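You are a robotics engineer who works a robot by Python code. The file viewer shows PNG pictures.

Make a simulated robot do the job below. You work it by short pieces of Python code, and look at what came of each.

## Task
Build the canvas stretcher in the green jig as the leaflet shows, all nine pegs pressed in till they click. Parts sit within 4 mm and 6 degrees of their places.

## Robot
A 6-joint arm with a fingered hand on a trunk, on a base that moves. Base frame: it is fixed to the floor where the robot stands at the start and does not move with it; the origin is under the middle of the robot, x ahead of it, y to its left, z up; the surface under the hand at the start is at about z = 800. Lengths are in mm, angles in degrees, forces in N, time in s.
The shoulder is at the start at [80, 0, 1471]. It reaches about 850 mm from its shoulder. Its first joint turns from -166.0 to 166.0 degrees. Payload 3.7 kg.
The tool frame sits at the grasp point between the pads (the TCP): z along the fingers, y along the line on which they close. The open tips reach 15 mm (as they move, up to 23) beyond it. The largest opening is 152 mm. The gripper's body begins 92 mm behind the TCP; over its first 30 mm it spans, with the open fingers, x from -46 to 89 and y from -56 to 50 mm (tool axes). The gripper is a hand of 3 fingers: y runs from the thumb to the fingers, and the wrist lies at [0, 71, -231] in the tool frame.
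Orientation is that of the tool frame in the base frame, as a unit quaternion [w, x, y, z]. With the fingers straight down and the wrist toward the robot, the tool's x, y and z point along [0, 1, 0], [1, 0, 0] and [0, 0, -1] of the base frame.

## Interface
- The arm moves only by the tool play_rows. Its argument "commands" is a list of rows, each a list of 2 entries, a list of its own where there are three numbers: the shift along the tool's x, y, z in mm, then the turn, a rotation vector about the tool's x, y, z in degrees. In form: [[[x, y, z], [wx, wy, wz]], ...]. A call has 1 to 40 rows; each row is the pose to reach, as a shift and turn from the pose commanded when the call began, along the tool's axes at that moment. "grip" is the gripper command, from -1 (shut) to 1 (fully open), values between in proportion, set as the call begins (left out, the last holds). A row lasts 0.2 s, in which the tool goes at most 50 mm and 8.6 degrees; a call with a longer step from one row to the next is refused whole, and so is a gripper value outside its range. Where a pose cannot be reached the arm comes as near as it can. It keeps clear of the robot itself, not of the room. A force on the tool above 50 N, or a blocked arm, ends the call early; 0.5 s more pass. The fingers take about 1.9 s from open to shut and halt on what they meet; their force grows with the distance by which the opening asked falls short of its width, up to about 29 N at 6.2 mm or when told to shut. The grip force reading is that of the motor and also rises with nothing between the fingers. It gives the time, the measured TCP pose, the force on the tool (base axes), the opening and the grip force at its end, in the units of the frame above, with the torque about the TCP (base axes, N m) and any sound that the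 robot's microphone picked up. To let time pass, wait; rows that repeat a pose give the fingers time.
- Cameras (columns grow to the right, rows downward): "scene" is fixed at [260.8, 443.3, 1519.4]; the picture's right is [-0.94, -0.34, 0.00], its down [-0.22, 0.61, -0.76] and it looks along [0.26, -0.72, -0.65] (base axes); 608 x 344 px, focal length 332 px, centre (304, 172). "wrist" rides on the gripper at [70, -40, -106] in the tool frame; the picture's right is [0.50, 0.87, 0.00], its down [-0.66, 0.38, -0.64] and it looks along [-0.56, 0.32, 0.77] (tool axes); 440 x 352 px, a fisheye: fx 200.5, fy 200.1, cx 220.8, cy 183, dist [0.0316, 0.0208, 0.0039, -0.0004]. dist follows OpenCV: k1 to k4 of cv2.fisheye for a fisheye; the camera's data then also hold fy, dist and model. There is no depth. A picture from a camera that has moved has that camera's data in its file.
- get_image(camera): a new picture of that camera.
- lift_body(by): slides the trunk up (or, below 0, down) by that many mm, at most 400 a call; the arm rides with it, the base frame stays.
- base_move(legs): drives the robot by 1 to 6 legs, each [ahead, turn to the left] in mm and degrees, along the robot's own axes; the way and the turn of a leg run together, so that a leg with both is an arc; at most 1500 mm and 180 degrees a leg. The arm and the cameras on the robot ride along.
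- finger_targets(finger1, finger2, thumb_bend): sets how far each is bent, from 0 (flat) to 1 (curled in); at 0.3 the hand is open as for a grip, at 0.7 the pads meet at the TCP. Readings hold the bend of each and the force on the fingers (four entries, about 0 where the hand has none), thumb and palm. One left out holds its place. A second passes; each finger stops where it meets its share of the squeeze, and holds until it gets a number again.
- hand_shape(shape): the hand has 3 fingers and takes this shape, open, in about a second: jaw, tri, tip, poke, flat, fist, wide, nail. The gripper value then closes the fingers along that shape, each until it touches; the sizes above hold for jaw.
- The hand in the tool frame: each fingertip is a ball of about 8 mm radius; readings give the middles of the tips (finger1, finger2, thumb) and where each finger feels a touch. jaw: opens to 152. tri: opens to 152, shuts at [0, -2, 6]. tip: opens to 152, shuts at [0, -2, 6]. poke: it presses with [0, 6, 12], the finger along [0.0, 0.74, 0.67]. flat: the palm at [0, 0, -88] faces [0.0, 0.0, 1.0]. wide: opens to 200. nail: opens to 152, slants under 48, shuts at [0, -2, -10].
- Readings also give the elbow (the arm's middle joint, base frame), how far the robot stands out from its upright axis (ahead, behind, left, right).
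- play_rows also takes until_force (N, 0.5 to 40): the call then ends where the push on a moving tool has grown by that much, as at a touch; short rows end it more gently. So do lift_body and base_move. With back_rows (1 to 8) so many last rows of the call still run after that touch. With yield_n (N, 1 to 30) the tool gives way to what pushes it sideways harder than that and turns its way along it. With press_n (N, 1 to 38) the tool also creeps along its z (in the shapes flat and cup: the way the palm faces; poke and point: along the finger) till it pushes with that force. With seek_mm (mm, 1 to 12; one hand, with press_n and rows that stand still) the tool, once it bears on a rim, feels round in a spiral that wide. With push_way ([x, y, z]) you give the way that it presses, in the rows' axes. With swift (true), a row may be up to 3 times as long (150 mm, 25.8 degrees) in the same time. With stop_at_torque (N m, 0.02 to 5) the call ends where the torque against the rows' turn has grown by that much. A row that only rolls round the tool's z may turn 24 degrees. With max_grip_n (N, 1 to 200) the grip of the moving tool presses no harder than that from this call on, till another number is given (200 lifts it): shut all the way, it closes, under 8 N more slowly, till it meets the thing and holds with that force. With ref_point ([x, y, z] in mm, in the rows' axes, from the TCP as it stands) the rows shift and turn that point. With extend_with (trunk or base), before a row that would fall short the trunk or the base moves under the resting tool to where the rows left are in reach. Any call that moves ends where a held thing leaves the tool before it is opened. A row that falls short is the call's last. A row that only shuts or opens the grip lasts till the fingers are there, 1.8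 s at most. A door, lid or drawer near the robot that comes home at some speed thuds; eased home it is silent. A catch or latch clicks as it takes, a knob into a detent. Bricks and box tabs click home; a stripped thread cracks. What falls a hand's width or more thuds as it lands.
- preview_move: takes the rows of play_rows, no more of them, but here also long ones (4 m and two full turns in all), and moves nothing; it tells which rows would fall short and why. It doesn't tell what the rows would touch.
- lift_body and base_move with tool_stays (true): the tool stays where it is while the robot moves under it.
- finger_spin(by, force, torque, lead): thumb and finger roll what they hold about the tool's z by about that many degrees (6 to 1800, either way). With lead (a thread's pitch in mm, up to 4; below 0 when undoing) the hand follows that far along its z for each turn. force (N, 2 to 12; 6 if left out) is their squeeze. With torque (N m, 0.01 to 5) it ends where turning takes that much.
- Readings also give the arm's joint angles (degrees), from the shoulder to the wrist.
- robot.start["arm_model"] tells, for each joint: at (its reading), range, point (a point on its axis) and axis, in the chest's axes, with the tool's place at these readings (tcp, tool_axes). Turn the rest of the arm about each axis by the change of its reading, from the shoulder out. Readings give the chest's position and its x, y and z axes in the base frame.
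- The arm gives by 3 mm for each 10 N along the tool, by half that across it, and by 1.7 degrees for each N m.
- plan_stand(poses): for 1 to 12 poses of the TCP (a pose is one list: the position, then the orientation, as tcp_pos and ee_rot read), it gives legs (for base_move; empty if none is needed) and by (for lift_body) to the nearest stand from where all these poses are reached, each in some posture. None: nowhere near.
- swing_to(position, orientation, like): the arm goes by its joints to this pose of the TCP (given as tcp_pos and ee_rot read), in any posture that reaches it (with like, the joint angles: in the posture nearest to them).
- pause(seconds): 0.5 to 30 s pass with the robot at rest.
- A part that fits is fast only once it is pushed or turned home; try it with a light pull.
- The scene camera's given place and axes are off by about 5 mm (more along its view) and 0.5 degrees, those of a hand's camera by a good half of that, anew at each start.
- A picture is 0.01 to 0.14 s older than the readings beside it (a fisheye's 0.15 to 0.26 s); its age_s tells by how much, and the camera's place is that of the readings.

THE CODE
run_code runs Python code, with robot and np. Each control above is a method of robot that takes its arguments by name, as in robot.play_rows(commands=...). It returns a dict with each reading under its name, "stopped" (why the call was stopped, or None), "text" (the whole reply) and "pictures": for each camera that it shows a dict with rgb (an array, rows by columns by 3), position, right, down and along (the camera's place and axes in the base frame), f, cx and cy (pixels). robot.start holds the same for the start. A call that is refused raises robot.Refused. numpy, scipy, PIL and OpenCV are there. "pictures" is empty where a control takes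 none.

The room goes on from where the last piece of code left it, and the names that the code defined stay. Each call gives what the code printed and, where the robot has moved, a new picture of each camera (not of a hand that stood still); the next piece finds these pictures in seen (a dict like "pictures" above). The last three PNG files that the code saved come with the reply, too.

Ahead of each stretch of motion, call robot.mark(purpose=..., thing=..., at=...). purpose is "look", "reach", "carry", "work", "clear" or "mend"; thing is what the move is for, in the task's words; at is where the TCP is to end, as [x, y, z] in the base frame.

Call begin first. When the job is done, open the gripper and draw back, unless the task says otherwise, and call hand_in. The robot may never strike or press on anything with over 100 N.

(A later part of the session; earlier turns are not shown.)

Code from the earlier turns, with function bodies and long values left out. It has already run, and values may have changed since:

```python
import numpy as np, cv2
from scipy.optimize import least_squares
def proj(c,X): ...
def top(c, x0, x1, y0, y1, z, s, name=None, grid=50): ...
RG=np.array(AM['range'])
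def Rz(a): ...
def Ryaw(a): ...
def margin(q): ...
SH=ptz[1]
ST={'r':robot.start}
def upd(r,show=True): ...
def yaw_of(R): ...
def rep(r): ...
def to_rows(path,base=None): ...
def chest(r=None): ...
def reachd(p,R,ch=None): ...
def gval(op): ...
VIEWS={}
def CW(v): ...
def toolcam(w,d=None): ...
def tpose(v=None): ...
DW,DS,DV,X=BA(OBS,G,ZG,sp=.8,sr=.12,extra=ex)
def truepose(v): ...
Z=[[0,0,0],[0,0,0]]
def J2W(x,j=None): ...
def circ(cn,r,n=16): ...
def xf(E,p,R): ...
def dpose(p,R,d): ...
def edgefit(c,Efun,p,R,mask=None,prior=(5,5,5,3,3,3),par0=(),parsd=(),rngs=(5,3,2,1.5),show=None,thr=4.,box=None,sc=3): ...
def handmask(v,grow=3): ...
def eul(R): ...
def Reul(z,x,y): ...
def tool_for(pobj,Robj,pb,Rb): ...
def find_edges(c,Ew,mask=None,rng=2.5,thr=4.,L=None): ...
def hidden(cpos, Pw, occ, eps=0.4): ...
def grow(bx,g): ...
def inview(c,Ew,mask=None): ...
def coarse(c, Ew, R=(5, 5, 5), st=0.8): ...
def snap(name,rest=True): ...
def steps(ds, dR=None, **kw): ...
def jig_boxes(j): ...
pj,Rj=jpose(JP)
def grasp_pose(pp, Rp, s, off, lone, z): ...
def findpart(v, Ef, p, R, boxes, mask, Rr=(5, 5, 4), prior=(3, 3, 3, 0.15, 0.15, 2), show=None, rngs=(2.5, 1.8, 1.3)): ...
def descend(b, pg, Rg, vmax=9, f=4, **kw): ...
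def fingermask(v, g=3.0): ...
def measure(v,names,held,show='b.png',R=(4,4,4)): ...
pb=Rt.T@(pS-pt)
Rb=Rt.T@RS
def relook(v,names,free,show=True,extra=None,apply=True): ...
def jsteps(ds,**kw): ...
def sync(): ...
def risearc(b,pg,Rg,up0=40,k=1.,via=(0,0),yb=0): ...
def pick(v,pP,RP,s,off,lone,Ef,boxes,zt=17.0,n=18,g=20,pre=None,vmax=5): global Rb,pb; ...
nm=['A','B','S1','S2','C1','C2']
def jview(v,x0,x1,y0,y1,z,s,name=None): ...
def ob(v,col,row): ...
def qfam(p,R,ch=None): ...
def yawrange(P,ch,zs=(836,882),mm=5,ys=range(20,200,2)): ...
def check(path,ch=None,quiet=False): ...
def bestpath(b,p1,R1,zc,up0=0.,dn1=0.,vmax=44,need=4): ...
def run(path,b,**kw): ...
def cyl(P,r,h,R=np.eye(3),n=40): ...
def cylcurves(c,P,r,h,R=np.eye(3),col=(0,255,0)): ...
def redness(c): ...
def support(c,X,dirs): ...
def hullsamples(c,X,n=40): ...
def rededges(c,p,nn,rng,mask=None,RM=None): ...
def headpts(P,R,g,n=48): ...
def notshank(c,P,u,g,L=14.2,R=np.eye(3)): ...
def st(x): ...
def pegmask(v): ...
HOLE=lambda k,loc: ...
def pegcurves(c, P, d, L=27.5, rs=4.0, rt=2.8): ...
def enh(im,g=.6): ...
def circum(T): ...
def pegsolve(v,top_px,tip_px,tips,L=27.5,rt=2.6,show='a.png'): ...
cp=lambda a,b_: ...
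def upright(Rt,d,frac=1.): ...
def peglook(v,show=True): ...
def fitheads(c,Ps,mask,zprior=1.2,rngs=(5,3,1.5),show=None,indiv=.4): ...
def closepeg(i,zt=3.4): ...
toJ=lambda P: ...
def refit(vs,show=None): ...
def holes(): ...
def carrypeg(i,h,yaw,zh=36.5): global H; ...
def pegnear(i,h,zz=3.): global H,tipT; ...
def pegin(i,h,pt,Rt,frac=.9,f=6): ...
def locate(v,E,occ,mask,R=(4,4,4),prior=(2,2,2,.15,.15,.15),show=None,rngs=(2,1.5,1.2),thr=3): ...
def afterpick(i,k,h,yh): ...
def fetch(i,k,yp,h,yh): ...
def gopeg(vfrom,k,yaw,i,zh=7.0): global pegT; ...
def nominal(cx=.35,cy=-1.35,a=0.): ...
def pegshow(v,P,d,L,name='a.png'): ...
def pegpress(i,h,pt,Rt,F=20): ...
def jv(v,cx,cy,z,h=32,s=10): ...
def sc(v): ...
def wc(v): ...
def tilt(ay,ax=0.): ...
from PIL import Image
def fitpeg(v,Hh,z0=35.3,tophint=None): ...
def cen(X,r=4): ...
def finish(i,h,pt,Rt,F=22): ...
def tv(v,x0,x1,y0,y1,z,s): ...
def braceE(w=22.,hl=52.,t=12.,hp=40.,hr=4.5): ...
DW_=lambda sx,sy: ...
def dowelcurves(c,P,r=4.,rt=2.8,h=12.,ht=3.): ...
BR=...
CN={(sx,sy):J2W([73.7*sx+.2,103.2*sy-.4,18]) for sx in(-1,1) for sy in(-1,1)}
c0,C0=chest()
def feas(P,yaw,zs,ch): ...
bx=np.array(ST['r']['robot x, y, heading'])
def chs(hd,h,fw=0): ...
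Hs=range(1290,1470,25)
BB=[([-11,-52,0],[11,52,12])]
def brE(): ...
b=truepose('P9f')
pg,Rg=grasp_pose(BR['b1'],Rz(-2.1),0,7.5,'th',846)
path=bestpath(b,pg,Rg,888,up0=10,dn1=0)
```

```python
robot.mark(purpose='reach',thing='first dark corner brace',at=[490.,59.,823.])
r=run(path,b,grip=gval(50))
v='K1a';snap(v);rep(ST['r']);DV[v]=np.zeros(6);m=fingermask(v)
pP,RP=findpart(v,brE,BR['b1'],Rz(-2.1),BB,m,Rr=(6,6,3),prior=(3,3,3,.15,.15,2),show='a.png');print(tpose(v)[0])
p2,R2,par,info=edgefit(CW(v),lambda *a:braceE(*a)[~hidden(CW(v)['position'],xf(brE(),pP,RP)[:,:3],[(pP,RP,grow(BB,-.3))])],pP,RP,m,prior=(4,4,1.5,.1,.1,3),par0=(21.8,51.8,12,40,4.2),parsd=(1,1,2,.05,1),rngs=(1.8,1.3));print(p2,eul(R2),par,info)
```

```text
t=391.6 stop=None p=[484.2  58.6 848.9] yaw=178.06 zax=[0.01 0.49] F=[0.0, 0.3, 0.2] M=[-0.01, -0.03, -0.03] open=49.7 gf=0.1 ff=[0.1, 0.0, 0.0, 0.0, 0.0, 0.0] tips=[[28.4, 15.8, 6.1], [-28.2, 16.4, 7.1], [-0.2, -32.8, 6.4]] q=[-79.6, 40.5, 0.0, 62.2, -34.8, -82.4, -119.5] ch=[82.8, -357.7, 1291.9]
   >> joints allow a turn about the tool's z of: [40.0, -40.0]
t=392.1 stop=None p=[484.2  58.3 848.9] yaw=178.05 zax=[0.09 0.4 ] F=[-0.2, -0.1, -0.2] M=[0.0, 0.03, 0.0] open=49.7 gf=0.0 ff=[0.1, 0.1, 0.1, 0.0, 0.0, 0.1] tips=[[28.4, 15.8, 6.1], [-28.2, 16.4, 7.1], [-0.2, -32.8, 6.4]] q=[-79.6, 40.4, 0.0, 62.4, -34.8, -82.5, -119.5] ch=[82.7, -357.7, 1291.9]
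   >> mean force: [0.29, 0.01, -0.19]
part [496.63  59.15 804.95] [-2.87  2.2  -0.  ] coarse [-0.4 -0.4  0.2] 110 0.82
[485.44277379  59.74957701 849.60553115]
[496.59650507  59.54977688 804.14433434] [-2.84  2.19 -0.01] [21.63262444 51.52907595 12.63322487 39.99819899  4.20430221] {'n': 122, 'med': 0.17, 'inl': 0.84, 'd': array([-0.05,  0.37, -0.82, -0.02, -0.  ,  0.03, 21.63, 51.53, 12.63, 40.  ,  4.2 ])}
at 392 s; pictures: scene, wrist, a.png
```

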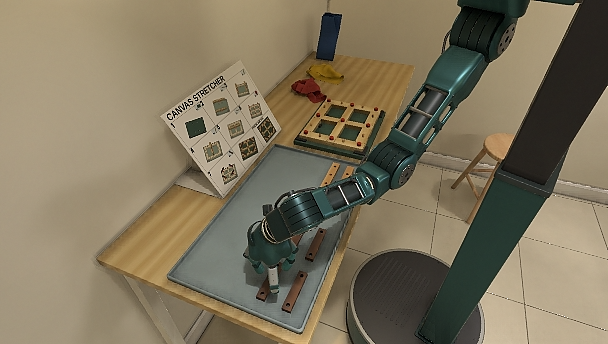

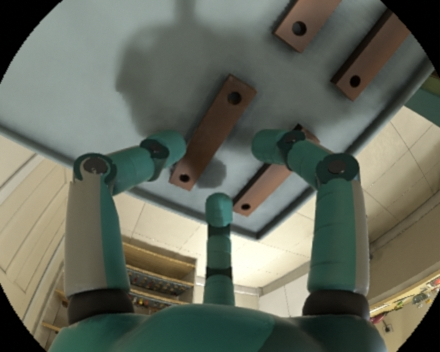

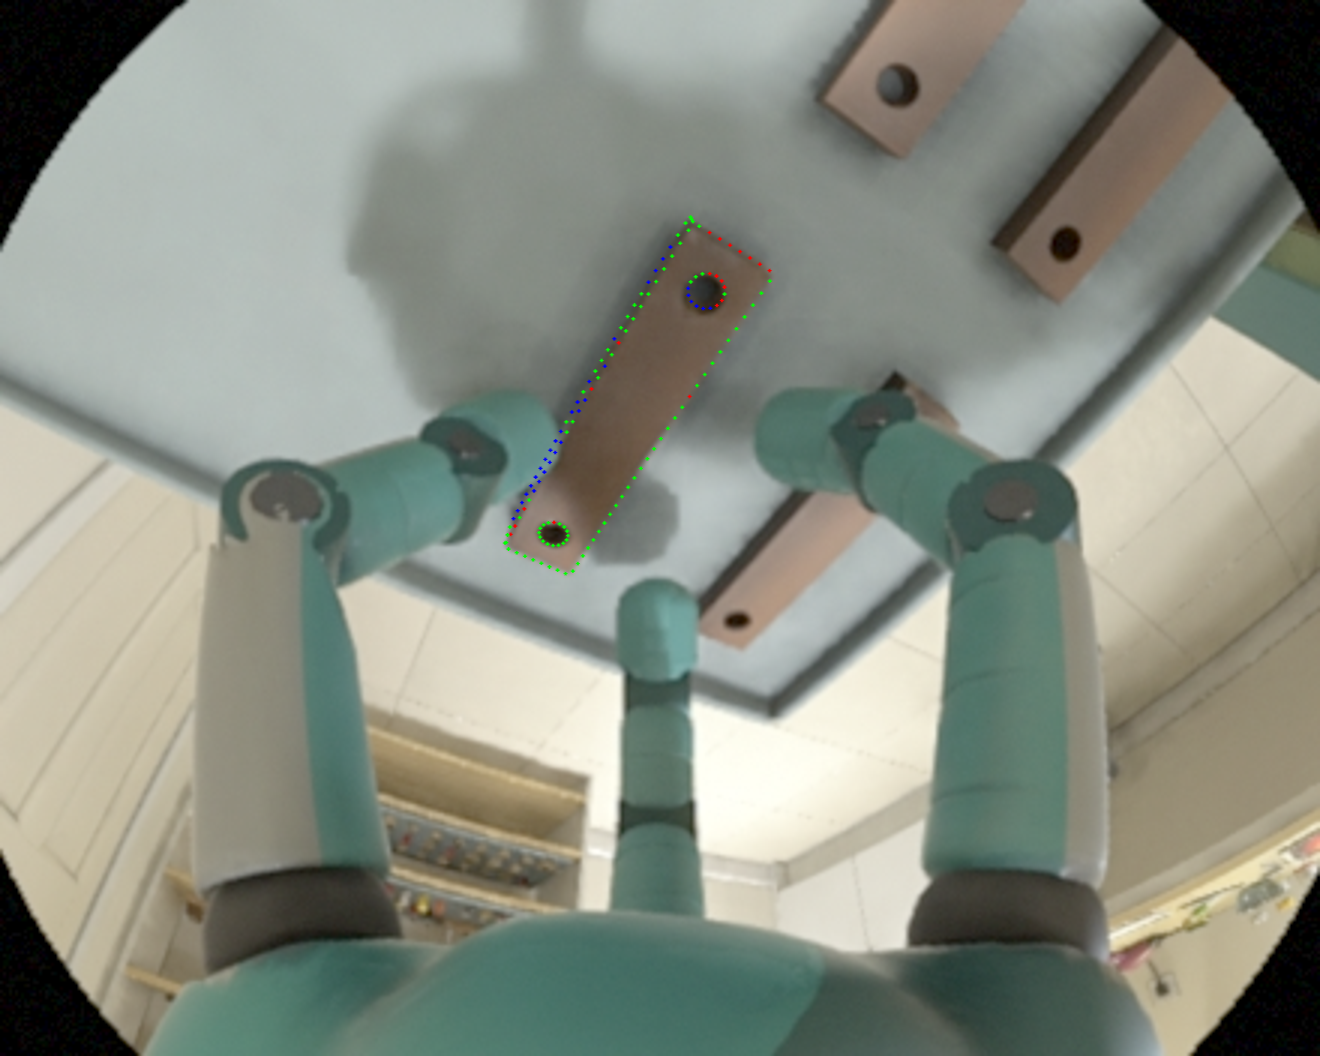

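```python
def fitflat(c,Ef,p,a,mask,par0=(),parsd=(),rngs=(2.5,1.8,1.3),zsd=2.,show=None,box=None,boxes=None):
    x0=np.r_[p,a,par0];x=x0.copy();sd=np.r_[4,4,zsd,3,parsd]
    for rng in rngs:
        Ew=xf(Ef(*x[4:]),x[:3],Rz(x[3]));vis=~hidden(c['position'],xf(Ef(*par0),x[:3],Rz(x[3]))[:,:3],[(x[:3],Rz(x[3]),grow(boxes or BB,-.3))])
        u,n,ok,st=find_edges(c,Ew,mask,rng,3.);ok&=vis
        def f(x):
            e=((proj(c,xf(Ef(*x[4:]),x[:3],Rz(x[3]))[ok,:3])-u[ok])*n[ok]).sum(1)/.3
            return np.r_[np.sign(e)*np.sqrt(2*2.25*np.log1p(e*e/4.5)),(x-x0)/sd*2]
        x=least_squares(f,x).x
    um=proj(c,xf(Ef(*x[4:]),x[:3],Rz(x[3]))[:,:3]);e=((um-u)*n).sum(1)
    print('flat',np.round(x,2),'n',ok.sum(),'inl %.2f'%(np.abs(e[ok])<.4).mean())
    if show: zoomdraw(c,um[vis],e[vis],ok[vis],show)
    return x[:3],Rz(x[3]),x[4:]
def zoomdraw(c,um,e,ok,name,s=7,g=.75):
    lo=np.maximum(um.min(0)-12,0).astype(int);hi=np.minimum(um.max(0)+12,[439,351]).astype(int)
    im=cv2.resize(enh(c['rgb'][lo[1]:hi[1],lo[0]:hi[0]],g),None,fx=s,fy=s,interpolation=cv2.INTER_CUBIC);im0=im.copy()
    for q,e_,o in zip(um,e,ok): cv2.circle(im,tuple(np.int32((q-lo+.5)*s*16-8)),28,(0,0,255) if not o else((0,255,0) if abs(e_)<.4 else (255,0,0)),-1,cv2.LINE_AA,4)
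    Image.fromarray(np.hstack([im0,im])).save(name)
c=CW(v);m=handmask(v,1)
for z in (805,807):
    pP,RP,par=fitflat(c,braceE,[496.6,60.5,z],-2.4,m,par0=(21.8,51.8,12,40,4.4),parsd=(1,1,1,.02,1),show='a.png')
```

```text
flat [496.83  59.33 805.69  -2.35  21.4   51.65  12.39  40.     4.53] n 138 inl 0.83
flat [496.88  59.28 806.09  -2.39  21.43  51.62  12.09  40.     4.53] n 138 inl 0.82
at 392 s; pictures: a.png
```

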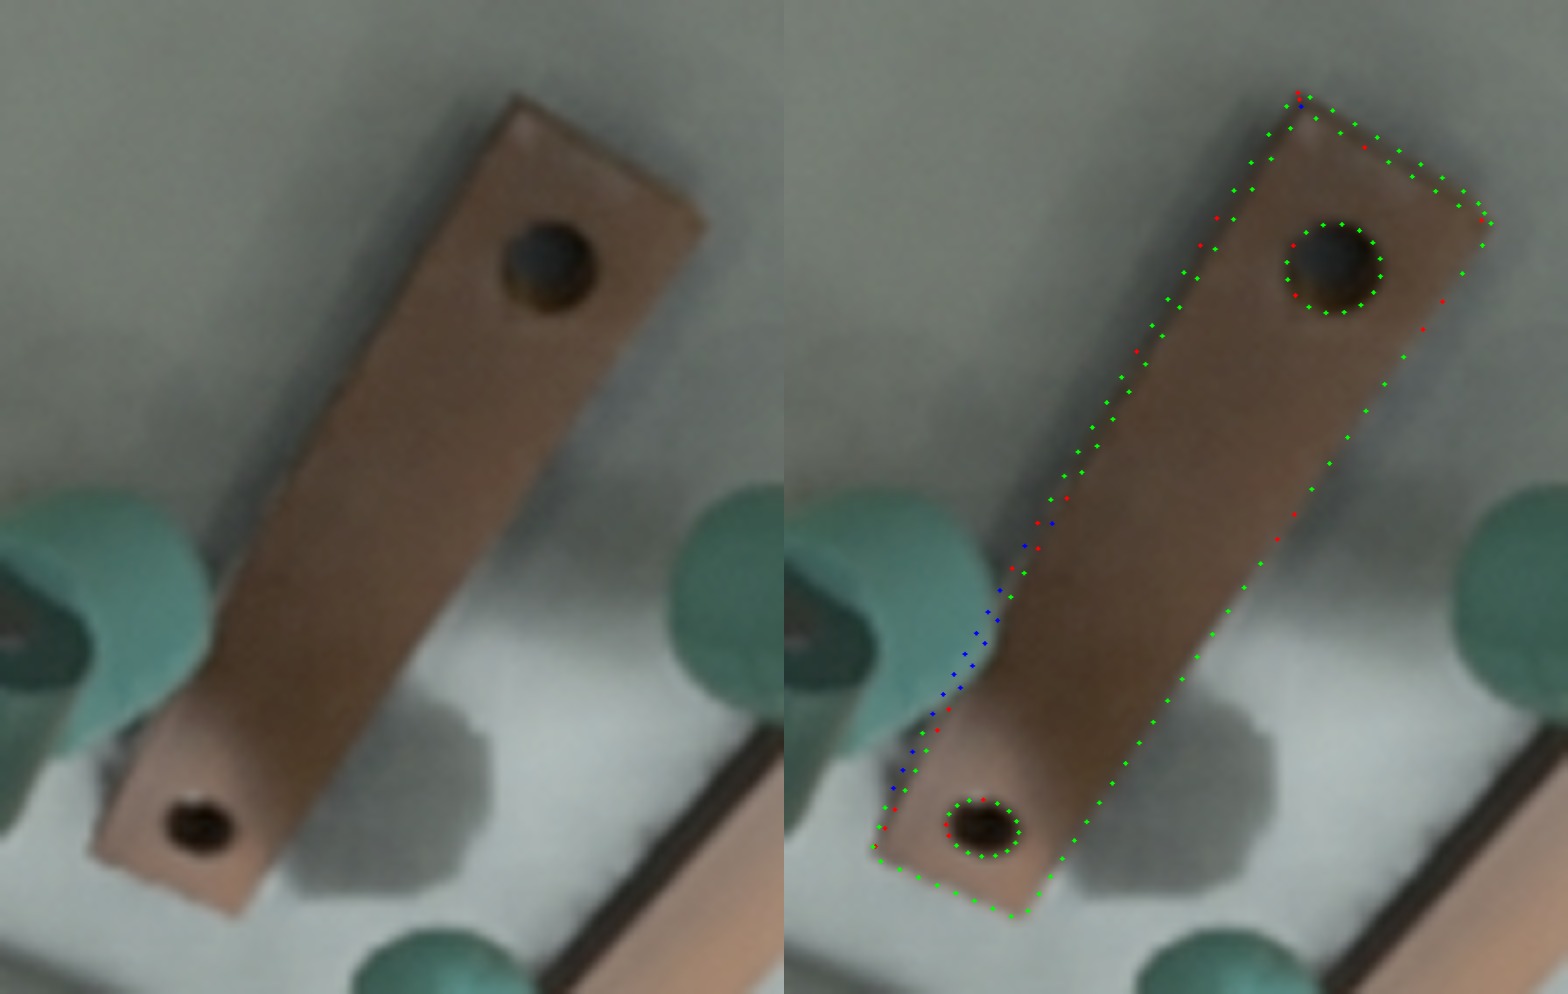

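```python
def brE(): return braceE(21.7,51.7,12.,40.,4.5)
def fithand(v,show='a.png',rngs=(3,2,1.4,1.2),sdr=6.):
    global pb,Rb
    c=toolcam(VIEWS[v]['w']);m=handmask(v,1);E0=brE()
    vis=~hidden(c['position'],xf(E0,pb,Rb)[:,:3],[(pb,Rb,grow(BB,-.3))]);top_=vis&(E0[:,2]>11.9)
    best=None
    for a in(-3,-1.5,0,1.5,3):
        R_=Rb@Rz(a);Ew=xf(E0[top_],pb,R_);ok=inview(c,Ew,m);d,sc_=coarse(c,Ew[ok],(3,3,2),1.)
        if best is None or sc_>best[0]: best=(sc_,pb+d,R_)
    p,R=best[1:];p=p+R@[0,0,12.];E1=E0-[0,0,12,0,0,0];x=np.zeros(6);sd=np.array([4,4,4,sdr,sdr,sdr])
    wt=np.ones(len(E0));wt[np.abs(np.hypot(E0[:,0],np.abs(E0[:,1])-40)-4.5)<.01]=1.3;wt[E0[:,2]<11.9]=.7
    for rng in rngs:
        p_,R_=dpose(p,R,x);Ew=xf(E1,p_,R_);vis=~hidden(c['position'],Ew[:,:3],[(p_-R_@[0,0,12.],R_,grow(BB,-.3))])
        u,n,ok,st=find_edges(c,Ew,m,rng,3.);ok&=vis
        if rng>2.5: ok&=E0[:,2]>11.9
        def f(x):
            e=((proj(c,xf(E1,*dpose(p,R,x))[ok,:3])-u[ok])*n[ok]).sum(1)/.3
            return np.r_[wt[ok]*np.sign(e)*np.sqrt(2*2.25*np.log1p(e*e/4.5)),x/sd*2]
        s=least_squares(f,x);x=s.x
    p,R=dpose(p,R,x);pb,Rb=p-R@[0,0,12.],R
    um=proj(c,xf(E0,pb,Rb)[:,:3]);e=((um-u)*n).sum(1);sg=np.sqrt(np.diag(np.linalg.inv(s.jac.T@s.jac)))
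    print('in hand',np.round(pb,2),eul(Ryaw(180)@Rb),'n',ok.sum(),'inl %.2f'%(np.abs(e[ok])<.4).mean(),'sd',np.round(sg,2))
    if show: zoomdraw(c,um[vis],e[vis],ok[vis],show,s=6)
def pickbrace(v,pP,RP,off=7.0,zt=16.6,n=12):
    global pb,Rb
    pg,Rg=grasp_pose(pP,RP,0,off,'th',pP[2]+zt);print(pg)
    r=descend(tpose(v),pg,Rg,vmax=6)
    if r['stopped'] is not None: return False
    return closebrace(v,pP,RP,n)
def closebrace(v,pP,RP,n=12):
    global pb,Rb
    pt,Rt=tpose();pb=Rt.T@(pP-pt);Rb=Rt.T@RP;print('before closing',np.round(pb,2))
    r=upd(robot.play_rows(commands=[Z,Z,Z],grip=gval(20),max_grip_n=n),False)
    snap(v+'_g');rep(ST['r']);fithand(v+'_g')
    f=ST['r']['finger forces'];return min(f[0],f[1],f[4])>3
pP[2]=806.1
print(pickbrace('K1a',pP,RP))
```

```text
[489.88419159  59.57263887 822.7       ]
t=394.0 stop=None p=[489.8  58.6 821.8] yaw=177.57 zax=[-0.24 -0.08] F=[-0.8, 0.4, 1.1] M=[0.01, -0.01, 0.03] open=49.8 gf=0.0 ff=[0.0, 1.2, 0.0, 0.0, 0.0, 0.1] tips=[[28.4, 15.8, 6.1], [-28.5, 15.6, 6.0], [-0.2, -32.8, 6.4]] q=[-79.1, 41.5, 0.0, 54.5, -35.4, -77.4, -115.9] ch=[82.5, -357.8, 1291.9]
   >> touch: [-, [-29.0, 13.9, 16.7], -]
   >> joints allow a turn about the tool's z of: [30.0, -50.0]
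   cam-derived [491.   57.9 822.5] 177.52 [-0.23  0.04]
before closing [-1.58 -5.85 16.38]
t=396.2 stop=None p=[489.9  59.  821.6] yaw=177.57 zax=[-0.24 -0.08] F=[0.5, -0.6, 0.4] M=[0.02, 0.02, 0.03] open=30.0 gf=11.8 ff=[6.1, 7.2, 0.0, 0.1, 13.4, 0.0] tips=[[15.5, 9.3, 3.2], [-14.2, 7.7, 4.0], [-0.5, -24.5, 5.9]] q=[-79.2, 41.5, 0.0, 54.4, -35.5, -77.4, -115.9] ch=[82.7, -357.7, 1291.9]
   >> mean force: [0.29, 0.13, 0.07]
   >> touch: [[15.7, 2.6, 6.2], [-14.1, 2.9, 5.9], [-0.6, -18.3, 5.5]]
in hand [-0.17 -8.32 16.46] [-0.89  0.23 -0.22] n 114 inl 0.75 sd [0.06 0.07 0.2  0.19 0.45 0.07]
True
at 396 s; pictures: scene, wrist, a.png
```

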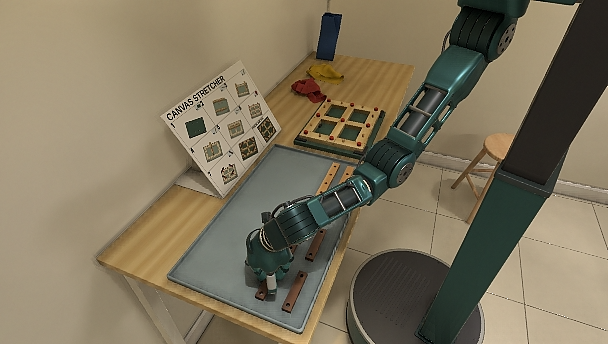

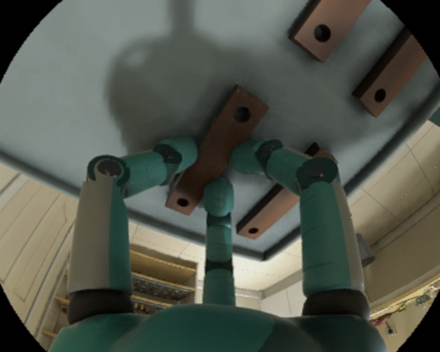

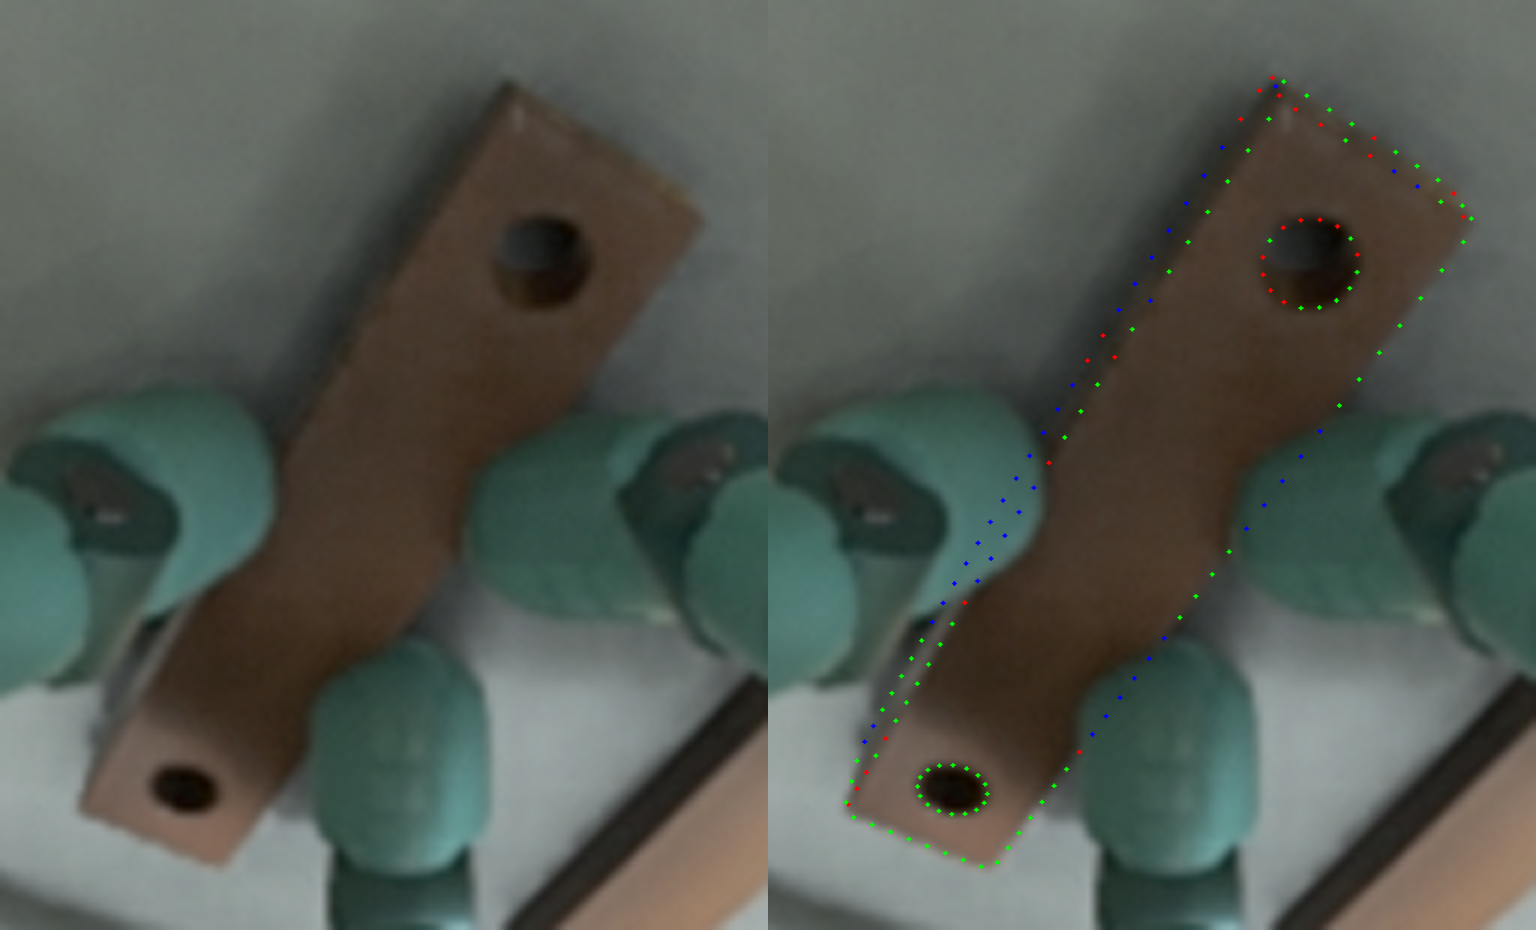

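```python
robot.mark(purpose='carry',thing='first dark corner brace',at=[float(x) for x in CN[(-1,1)]+[-5,5,17]])
r=steps([[0,0,4],[0,0,12],[0,0,22]])
v='K1b';snap(v);rep(ST['r']);fithand(v)
```

```text
t=397.3 stop=None p=[490.3  58.2 843.7] yaw=177.57 zax=[-0.24 -0.08] F=[-0.1, 0.5, -0.6] M=[0.01, 0.0, 0.02] open=30.2 gf=12.6 ff=[5.8, 7.2, 0.0, 0.1, 13.0, 0.0] tips=[[15.0, 8.3, 3.2], [-14.2, 7.7, 4.0], [-0.6, -24.2, 6.1]] q=[-79.1, 41.7, 0.0, 58.8, -34.9, -81.1, -118.6] ch=[82.7, -357.6, 1291.9]
   >> touch: [[15.1, 3.5, 4.9], [-14.2, 2.7, 5.3], [-0.2, -17.8, 6.3]]
   >> joints allow a turn about the tool's z of: [40.0, -40.0]
   cam-derived [493.2  59.7 844.9] 177.56 [-0.2  -0.02]
t=397.8 stop=None p=[490.5  58.2 843.6] yaw=177.57 zax=[-0.24 -0.08] F=[-0.1, -0.5, -0.9] M=[-0.01, 0.0, -0.01] open=30.3 gf=12.1 ff=[6.7, 8.0, 0.0, 0.1, 14.7, 0.0] tips=[[15.4, 8.9, 3.6], [-14.2, 7.7, 4.0], [-0.6, -24.2, 6.1]] q=[-79.1, 41.7, 0.0, 58.7, -34.9, -81.0, -118.6] ch=[82.7, -357.7, 1291.9]
   >> mean force: [0.49, 0.18, -0.26]
   >> touch: [[15.4, 2.7, 6.2], [-13.0, 2.8, 5.7], [-0.3, -18.7, 5.7]]
in hand [-0.29 -7.85 16.46] [-0.95  0.91  2.15] n 117 inl 0.67 sd [0.06 0.07 0.19 0.18 0.4  0.06]
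at 398 s; pictures: scene, wrist, a.png
```

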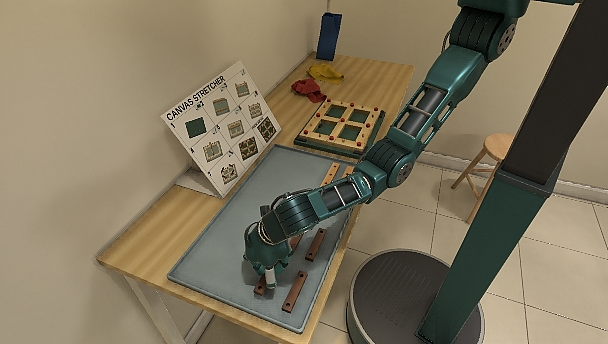

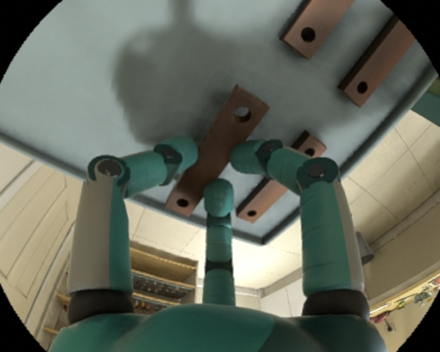

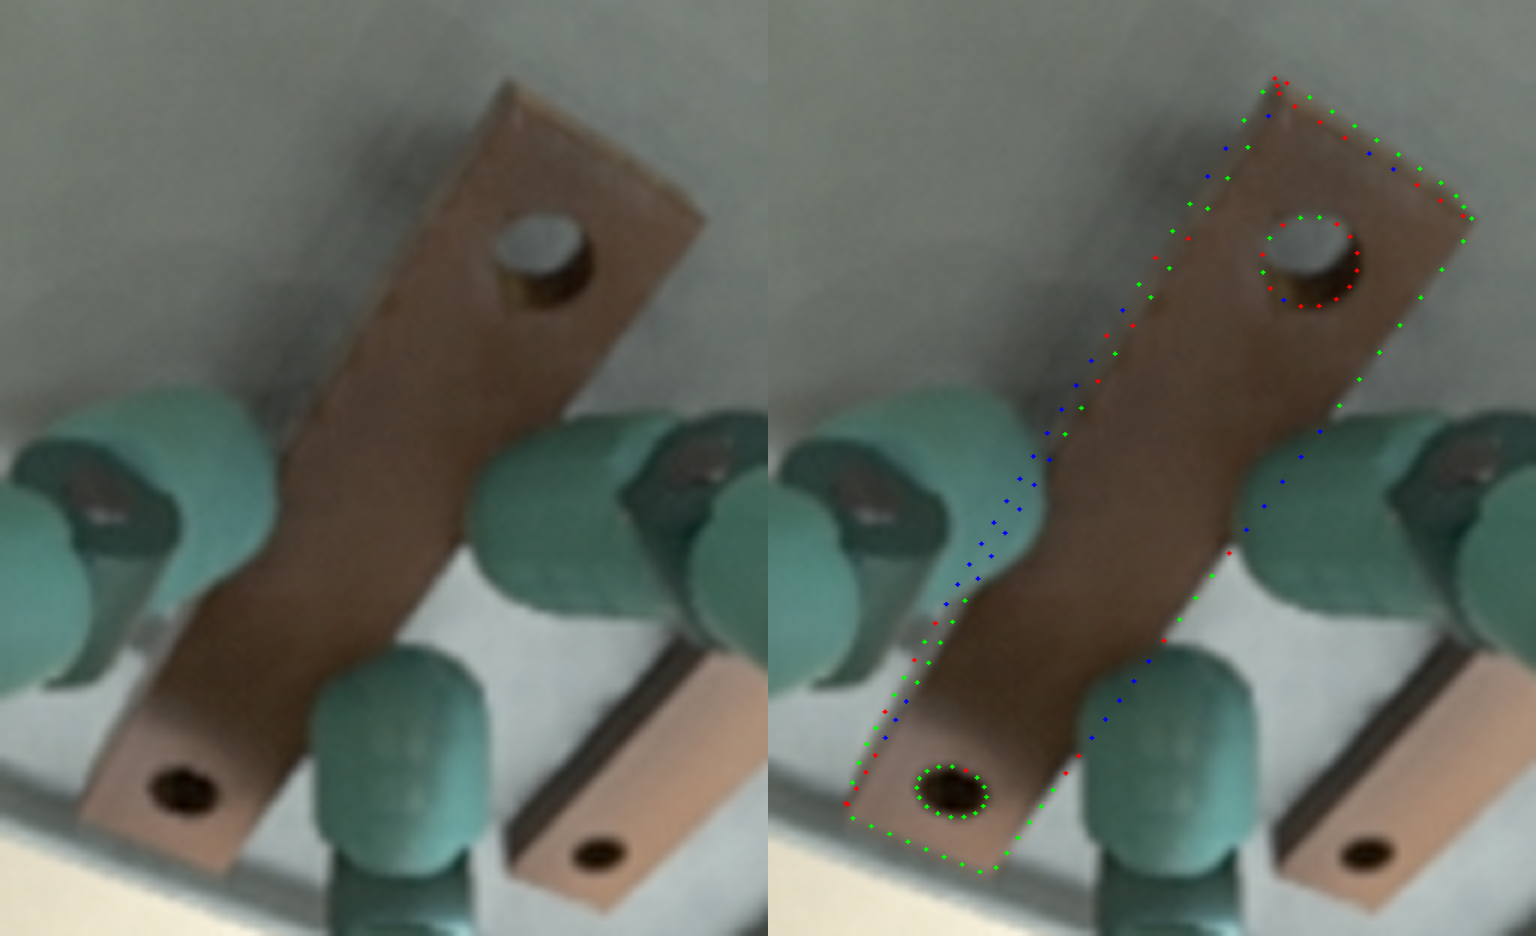

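```python
def braceE2(w=21.7,hl=51.7,t=12.,hp=40.,hr=4.5):
    # origin in the top face
    E=braceE(w,hl,t,hp,hr);E=np.vstack([E]+[circ([0,s*hp,0],hr,24) for s in(-1,1)]);E[:,2]-=t;return E
def visE(c,E,p,R,t=12.,hp=40.,hr=4.5):
    # p: middle of the top face
    cl=R.T@(c['position']-p);vis=~hidden(c['position'],xf(E,p,R)[:,:3],[(p,R,[([-10.6,-51.4,-t+.3],[10.6,51.4,-.3])])])
    low=(E[:,2]<-1)&(np.hypot(E[:,0],np.abs(E[:,1])-hp)<hr+.5);X=E[:,:3]+(cl-E[:,:3])*((0-E[:,2])/(cl[2]-E[:,2]))[:,None]
    vis[low]=(np.hypot(X[:,0],np.abs(X[:,1])-hp)<hr-1.)[low];return vis
def fitb(c,m,p,R,par0,parsd,rngs=(2,1.4,1.2),show='a.png',sdr=6.,nolow=False):
    x0=np.r_[np.zeros(6),par0];x=x0.copy();sd=np.r_[4,4,4,sdr,sdr,sdr,parsd]
    for rng in rngs:
        E=braceE2(*x[6:]);p_,R_=dpose(p,R,x);vis=visE(c,E,p_,R_,*x[8:])
        if nolow: vis[-48:]=False
        u,n,ok,st=find_edges(c,xf(E,p_,R_),m,rng,3.);ok&=vis
        def f(x):
            e=((proj(c,xf(braceE2(*x[6:]),*dpose(p,R,x))[ok,:3])-u[ok])*n[ok]).sum(1)/.3
            return np.r_[np.sign(e)*np.sqrt(2*2.25*np.log1p(e*e/4.5)),(x-x0)/sd*2]
        s=least_squares(f,x);x=s.x
    p,R=dpose(p,R,x);um=proj(c,xf(braceE2(*x[6:]),p,R)[:,:3]);e=((um-u)*n).sum(1)
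    print('top',np.round(p,2),eul(Ryaw(180)@R),'par',np.round(x[6:],2),'n',ok.sum(),'inl %.2f'%(np.abs(e[ok])<.4).mean(),'cost %.1f'%s.cost)
    if show: zoomdraw(c,um[vis],e[vis],ok[vis],show,s=6)
    return p,R,x[6:]
c=toolcam(VIEWS[v]['w']);m=handmask(v,1)
for t0 in (10,14,12):
    p_,R_,par=fitb(c,m,pb+Rb@[0,0,12.],Rb,(21.7,51.7,t0,40,4.6),(1,1,3,.02,1))
```

```text
top [ 0.38 -8.58  3.44] [-0.71  0.18  0.36] par [21.42 51.68  9.   40.    4.55] n 127 inl 0.74 cost 71.8
top [ 0.31 -8.54  3.58] [-0.74  0.25  0.68] par [21.42 51.71  9.31 40.    4.56] n 127 inl 0.76 cost 76.1
top [ 0.35 -8.56  3.51] [-0.72  0.21  0.52] par [21.42 51.69  9.15 40.    4.56] n 127 inl 0.76 cost 73.0
at 398 s; pictures: a.png
```

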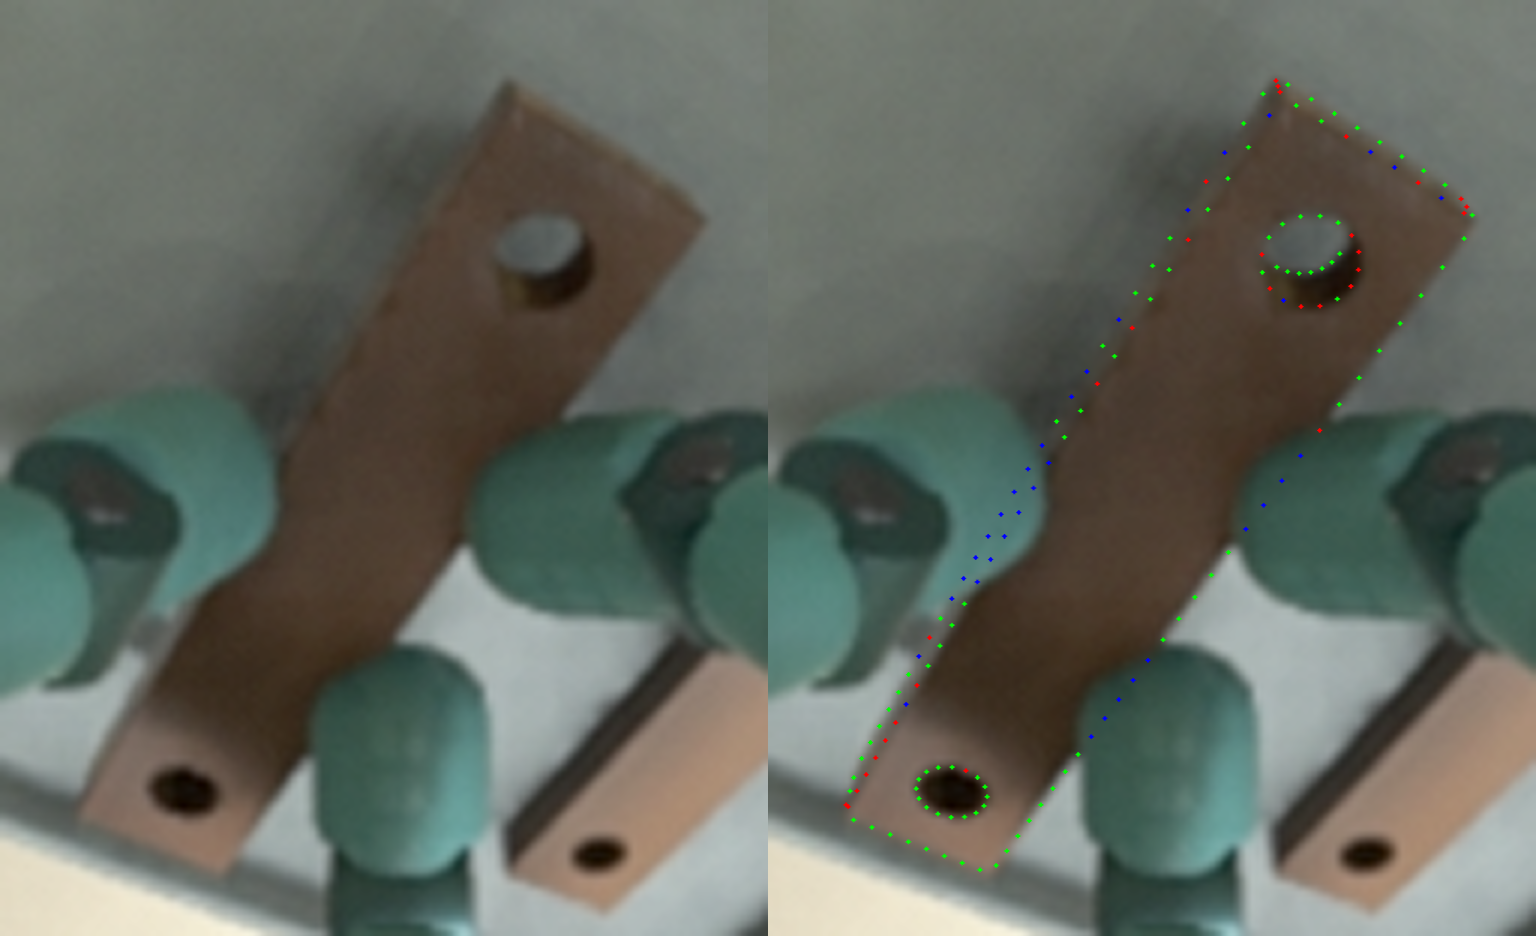

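```python
def braceE2(w=21.6,hl=51.7,t=12.,hp=40.,hr=4.6):
    E=braceE(w,hl,t,hp,hr);E=np.vstack([E]+[circ([0,s*hp,t-9.2],hr,24) for s in(-1,1)]);E[:,2]-=t;return E
PAR0=(21.6,51.7,12,40,4.6);PSD=(.3,.3,.3,.02,.3)
def fith(v,show='a.png',nolow=False,co=False):
    global pb,Rb
    if co: fithand(v,show=None)
    p_,R_,par=fitb(toolcam(VIEWS[v]['w']),handmask(v,1),pb+Rb@[0,0,12.],Rb,PAR0,PSD,show=show,nolow=nolow);pb,Rb=p_-R_@[0,0,12.],R_
fith(v,show=None)
def btarget(cn,z,ang,off=(.2,-.4)):
    return J2W([73.7*cn[0]+off[0],103.2*cn[1]+off[1],z]),Rj@Rz(ang)
nominal(.2,-.4)
p1,R1=tool_for(*btarget((-1,1),36,-45),pb,Rb);print(p1,yaw_of(R1),np.degrees(R1[:2,2]))
b=tpose(v);path=bestpath(b,p1,R1,888,up0=0,dn1=3);print(np.round([np.r_[p,yaw_of(R)] for p,R in path]))
r=run(path,b)
v='K1c';snap(v);rep(ST['r']);DV[v]=np.zeros(6);fith(v);pt,Rt=measure(v,nm,BB)
```

```text
top [ 0.08 -8.37  4.29] [-0.91  0.91  2.21] par [21.44 51.63 11.87 40.    4.5 ] n 129 inl 0.71 cost 90.7
[ 436.48615569 -545.8334971   873.57662456] 133.43732687508717 [ 0.82234042 -2.24703637]
rows 17 margin 7.4 reach 556.0 bulge 0
[[ 493.   57.  859.  177.]
 [ 491.   38.  879.  176.]
 [ 488.   -3.  888.  173.]
 [ 484.  -45.  888.  170.]
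 [ 480.  -87.  888.  167.]
 [ 476. -129.  888.  164.]
 [ 472. -172.  888.  161.]
 [ 468. -214.  888.  158.]
 [ 464. -256.  888.  155.]
 [ 460. -298.  888.  151.]
 [ 456. -341.  888.  148.]
 [ 452. -383.  888.  145.]
 [ 448. -425.  888.  142.]
 [ 444. -467.  888.  139.]
 [ 440. -509.  887.  136.]
 [ 437. -537.  883.  134.]
 [ 436. -546.  874.  133.]]
t=401.7 stop=None p=[ 434.9 -547.7  873.6] yaw=133.34 zax=[ 1.08 -2.41] F=[-0.6, 0.7, 0.0] M=[0.02, -0.01, -0.02] open=30.5 gf=12.3 ff=[6.5, 7.9, 0.0, 0.1, 14.4, 0.0] tips=[[14.2, 9.5, 4.1], [-14.2, 7.7, 4.0], [-0.6, -24.2, 6.1]] q=[5.1, -0.9, 0.0, 133.1, -15.2, -92.0, -164.5] ch=[82.5, -357.8, 1291.9]
   >> touch: [[15.2, 3.2, 5.3], [-14.3, 3.5, 4.1], [0.2, -18.6, 6.6]]
   >> joints allow a turn about the tool's z of: [50.0, 0.0]
t=402.2 stop=None p=[ 434.5 -547.7  873.7] yaw=133.45 zax=[ 1.08 -2.4 ] F=[-0.7, 0.3, -0.7] M=[0.02, -0.03, -0.03] open=30.5 gf=11.8 ff=[6.5, 8.0, 0.0, 0.0, 14.5, 0.0] tips=[[14.2, 9.5, 4.1], [-14.2, 7.7, 4.0], [-0.6, -24.2, 6.1]] q=[5.1, -1.1, 0.0, 133.2, -15.3, -91.9, -164.5] ch=[82.6, -357.9, 1291.9]
   >> mean force: [0.08, -0.15, -0.14]
   >> touch: [[15.0, 3.2, 4.7], [-13.8, 3.1, 3.6], [0.0, -19.6, 6.9]]
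top [ 0.   -8.05  4.76] [-1.28  1.73 -0.39] par [21.34 51.66 11.93 40.    4.44] n 129 inl 0.72 cost 76.8
K1c located [ 436.2 -547.7  874.6] 133.25 [ 1.29 -2.45] d [ 0.66 -0.4  -0.37  0.05 -0.3   0.06] n 365 inl 0.79
part in jig [-73.26 100.84  36.61] [-45.51   1.05  -3.08]
at 402 s; pictures: scene, wrist, a.png, b.png
```

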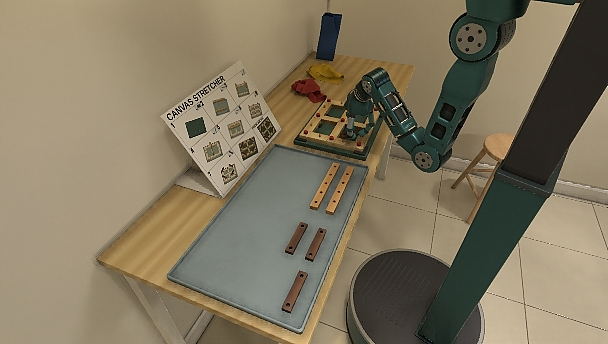

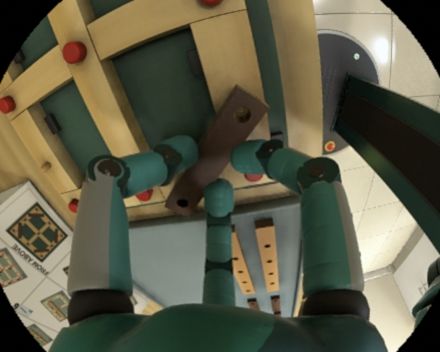

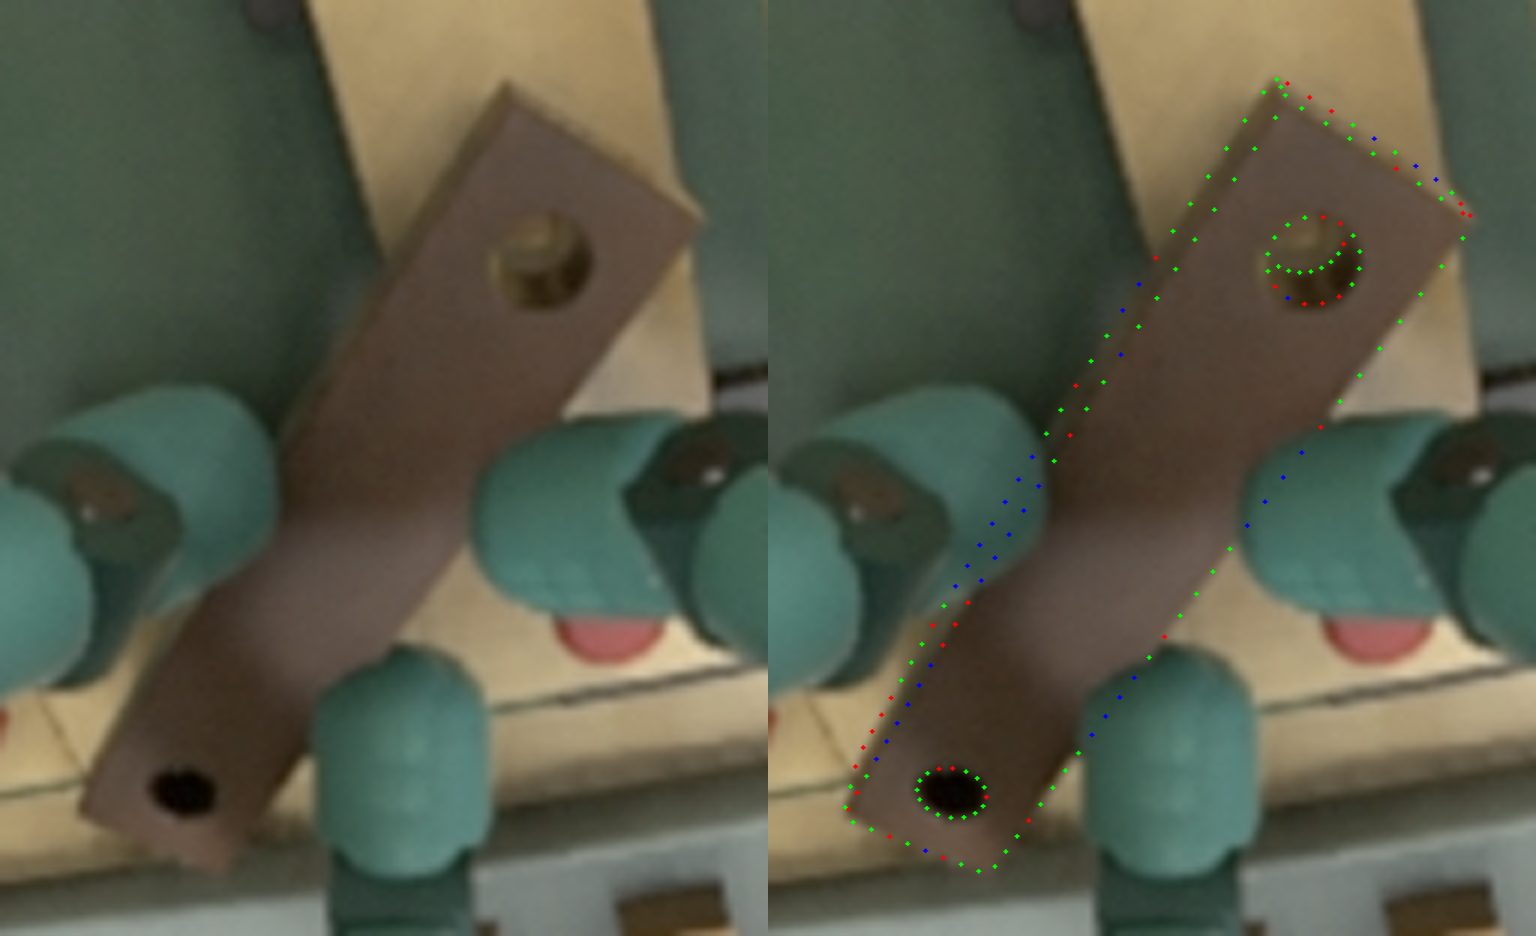

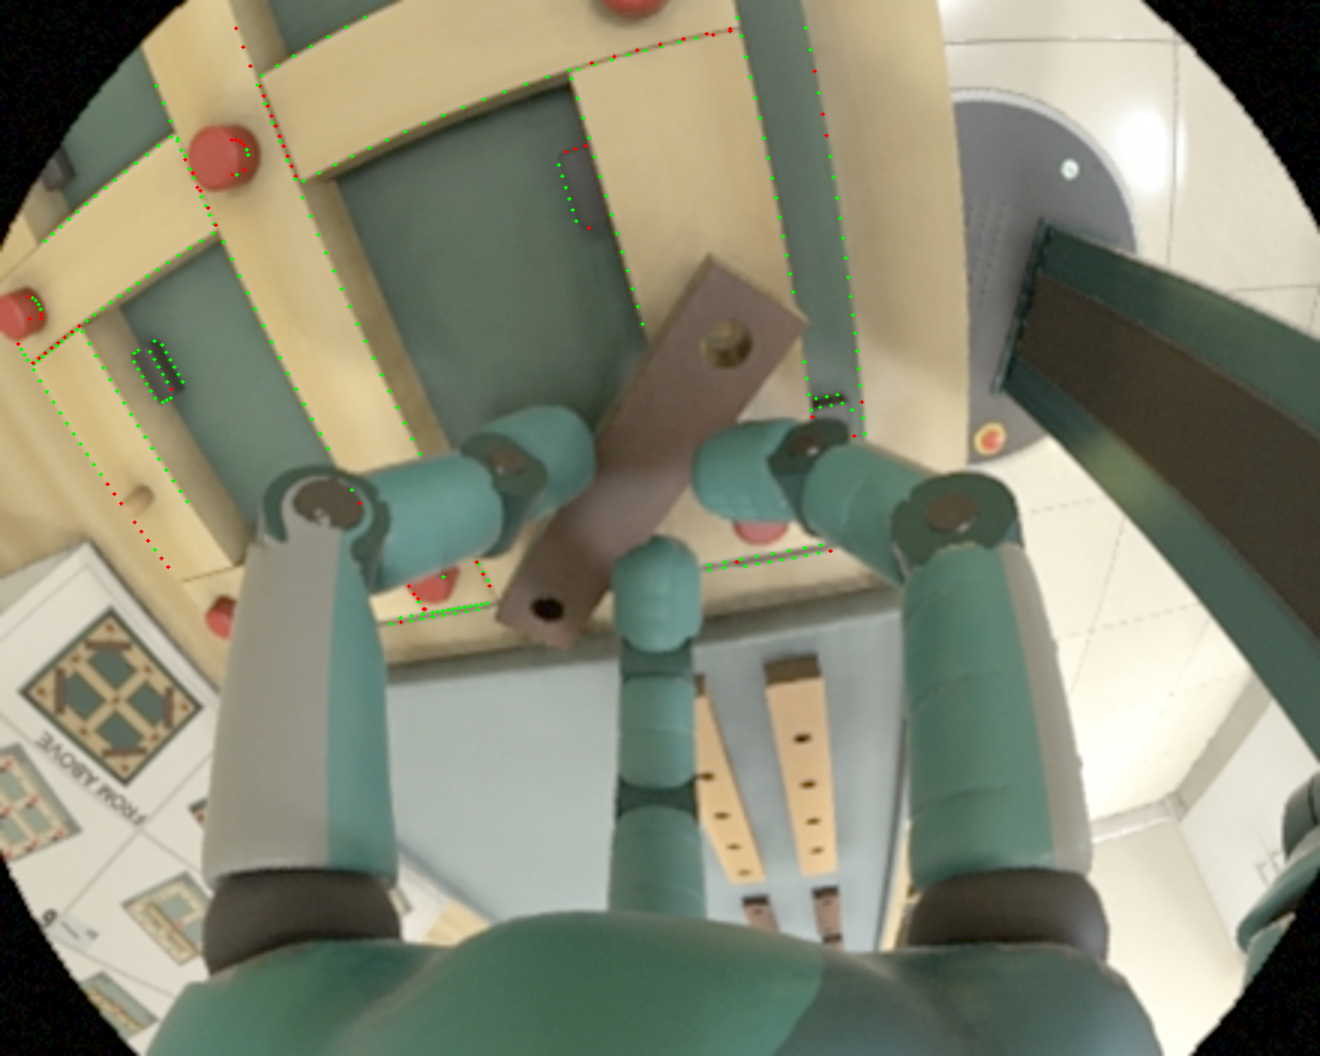

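```python
def fitb(c,m,p,R,par0,parsd,rngs=(2,1.4,1.2),show='a.png',sdr=(.4,.5,6),nolow=False):
    x0=np.r_[np.zeros(6),par0];x=x0.copy();sd=np.r_[4,4,4,sdr,parsd]
    for rng in rngs:
        E=braceE2(*x[6:]);p_,R_=dpose(p,R,x);vis=visE(c,E,p_,R_,*x[8:])
        if nolow: vis[-48:]=False
        u,n,ok,st=find_edges(c,xf(E,p_,R_),m,rng,3.);ok&=vis
        def f(x):
            e=((proj(c,xf(braceE2(*x[6:]),*dpose(p,R,x))[ok,:3])-u[ok])*n[ok]).sum(1)/.3
            return np.r_[np.sign(e)*np.sqrt(2*2.25*np.log1p(e*e/4.5)),(x-x0)/sd*2]
        s=least_squares(f,x);x=s.x
    p,R=dpose(p,R,x);um=proj(c,xf(braceE2(*x[6:]),p,R)[:,:3]);e=((um-u)*n).sum(1)
    print('top',np.round(p,2),eul(Ryaw(180)@R),'par',np.round(x[6:],2),'n',ok.sum(),'inl %.2f'%(np.abs(e[ok])<.4).mean(),'cost %.1f'%s.cost)
    if show: zoomdraw(c,um[vis],e[vis],ok[vis],show,s=6)
    return p,R,x[6:]
def seth(p,e):
    global pb,Rb
    pb=np.array(p,float);Rb=Ryaw(180).T@Reul(*e)
for vv in ('K1a_g','K1b','K1c'):
    seth([-.1,-8.3,16.3],(-.9,.4,.2));fith(vv,show=None,nolow=vv=='K1a_g')
def pegmask2(v):
    c=CW(v);return pegmask(v)
```

```text
top [-0.16 -8.27  4.57] [-0.92  0.33  0.27] par [21.49 51.75 11.99 40.    4.64] n 117 inl 0.83 cost 61.4
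top [ 0.15 -8.34  3.99] [-0.83  0.59  0.68] par [21.34 51.63 11.74 40.    4.55] n 129 inl 0.63 cost 99.2
top [ 0.13 -8.31  3.92] [-1.03  0.72 -0.09] par [21.14 51.73 11.94 40.    4.39] n 129 inl 0.72 cost 87.5
at 402 s; pictures: none, as the robot has not moved
```

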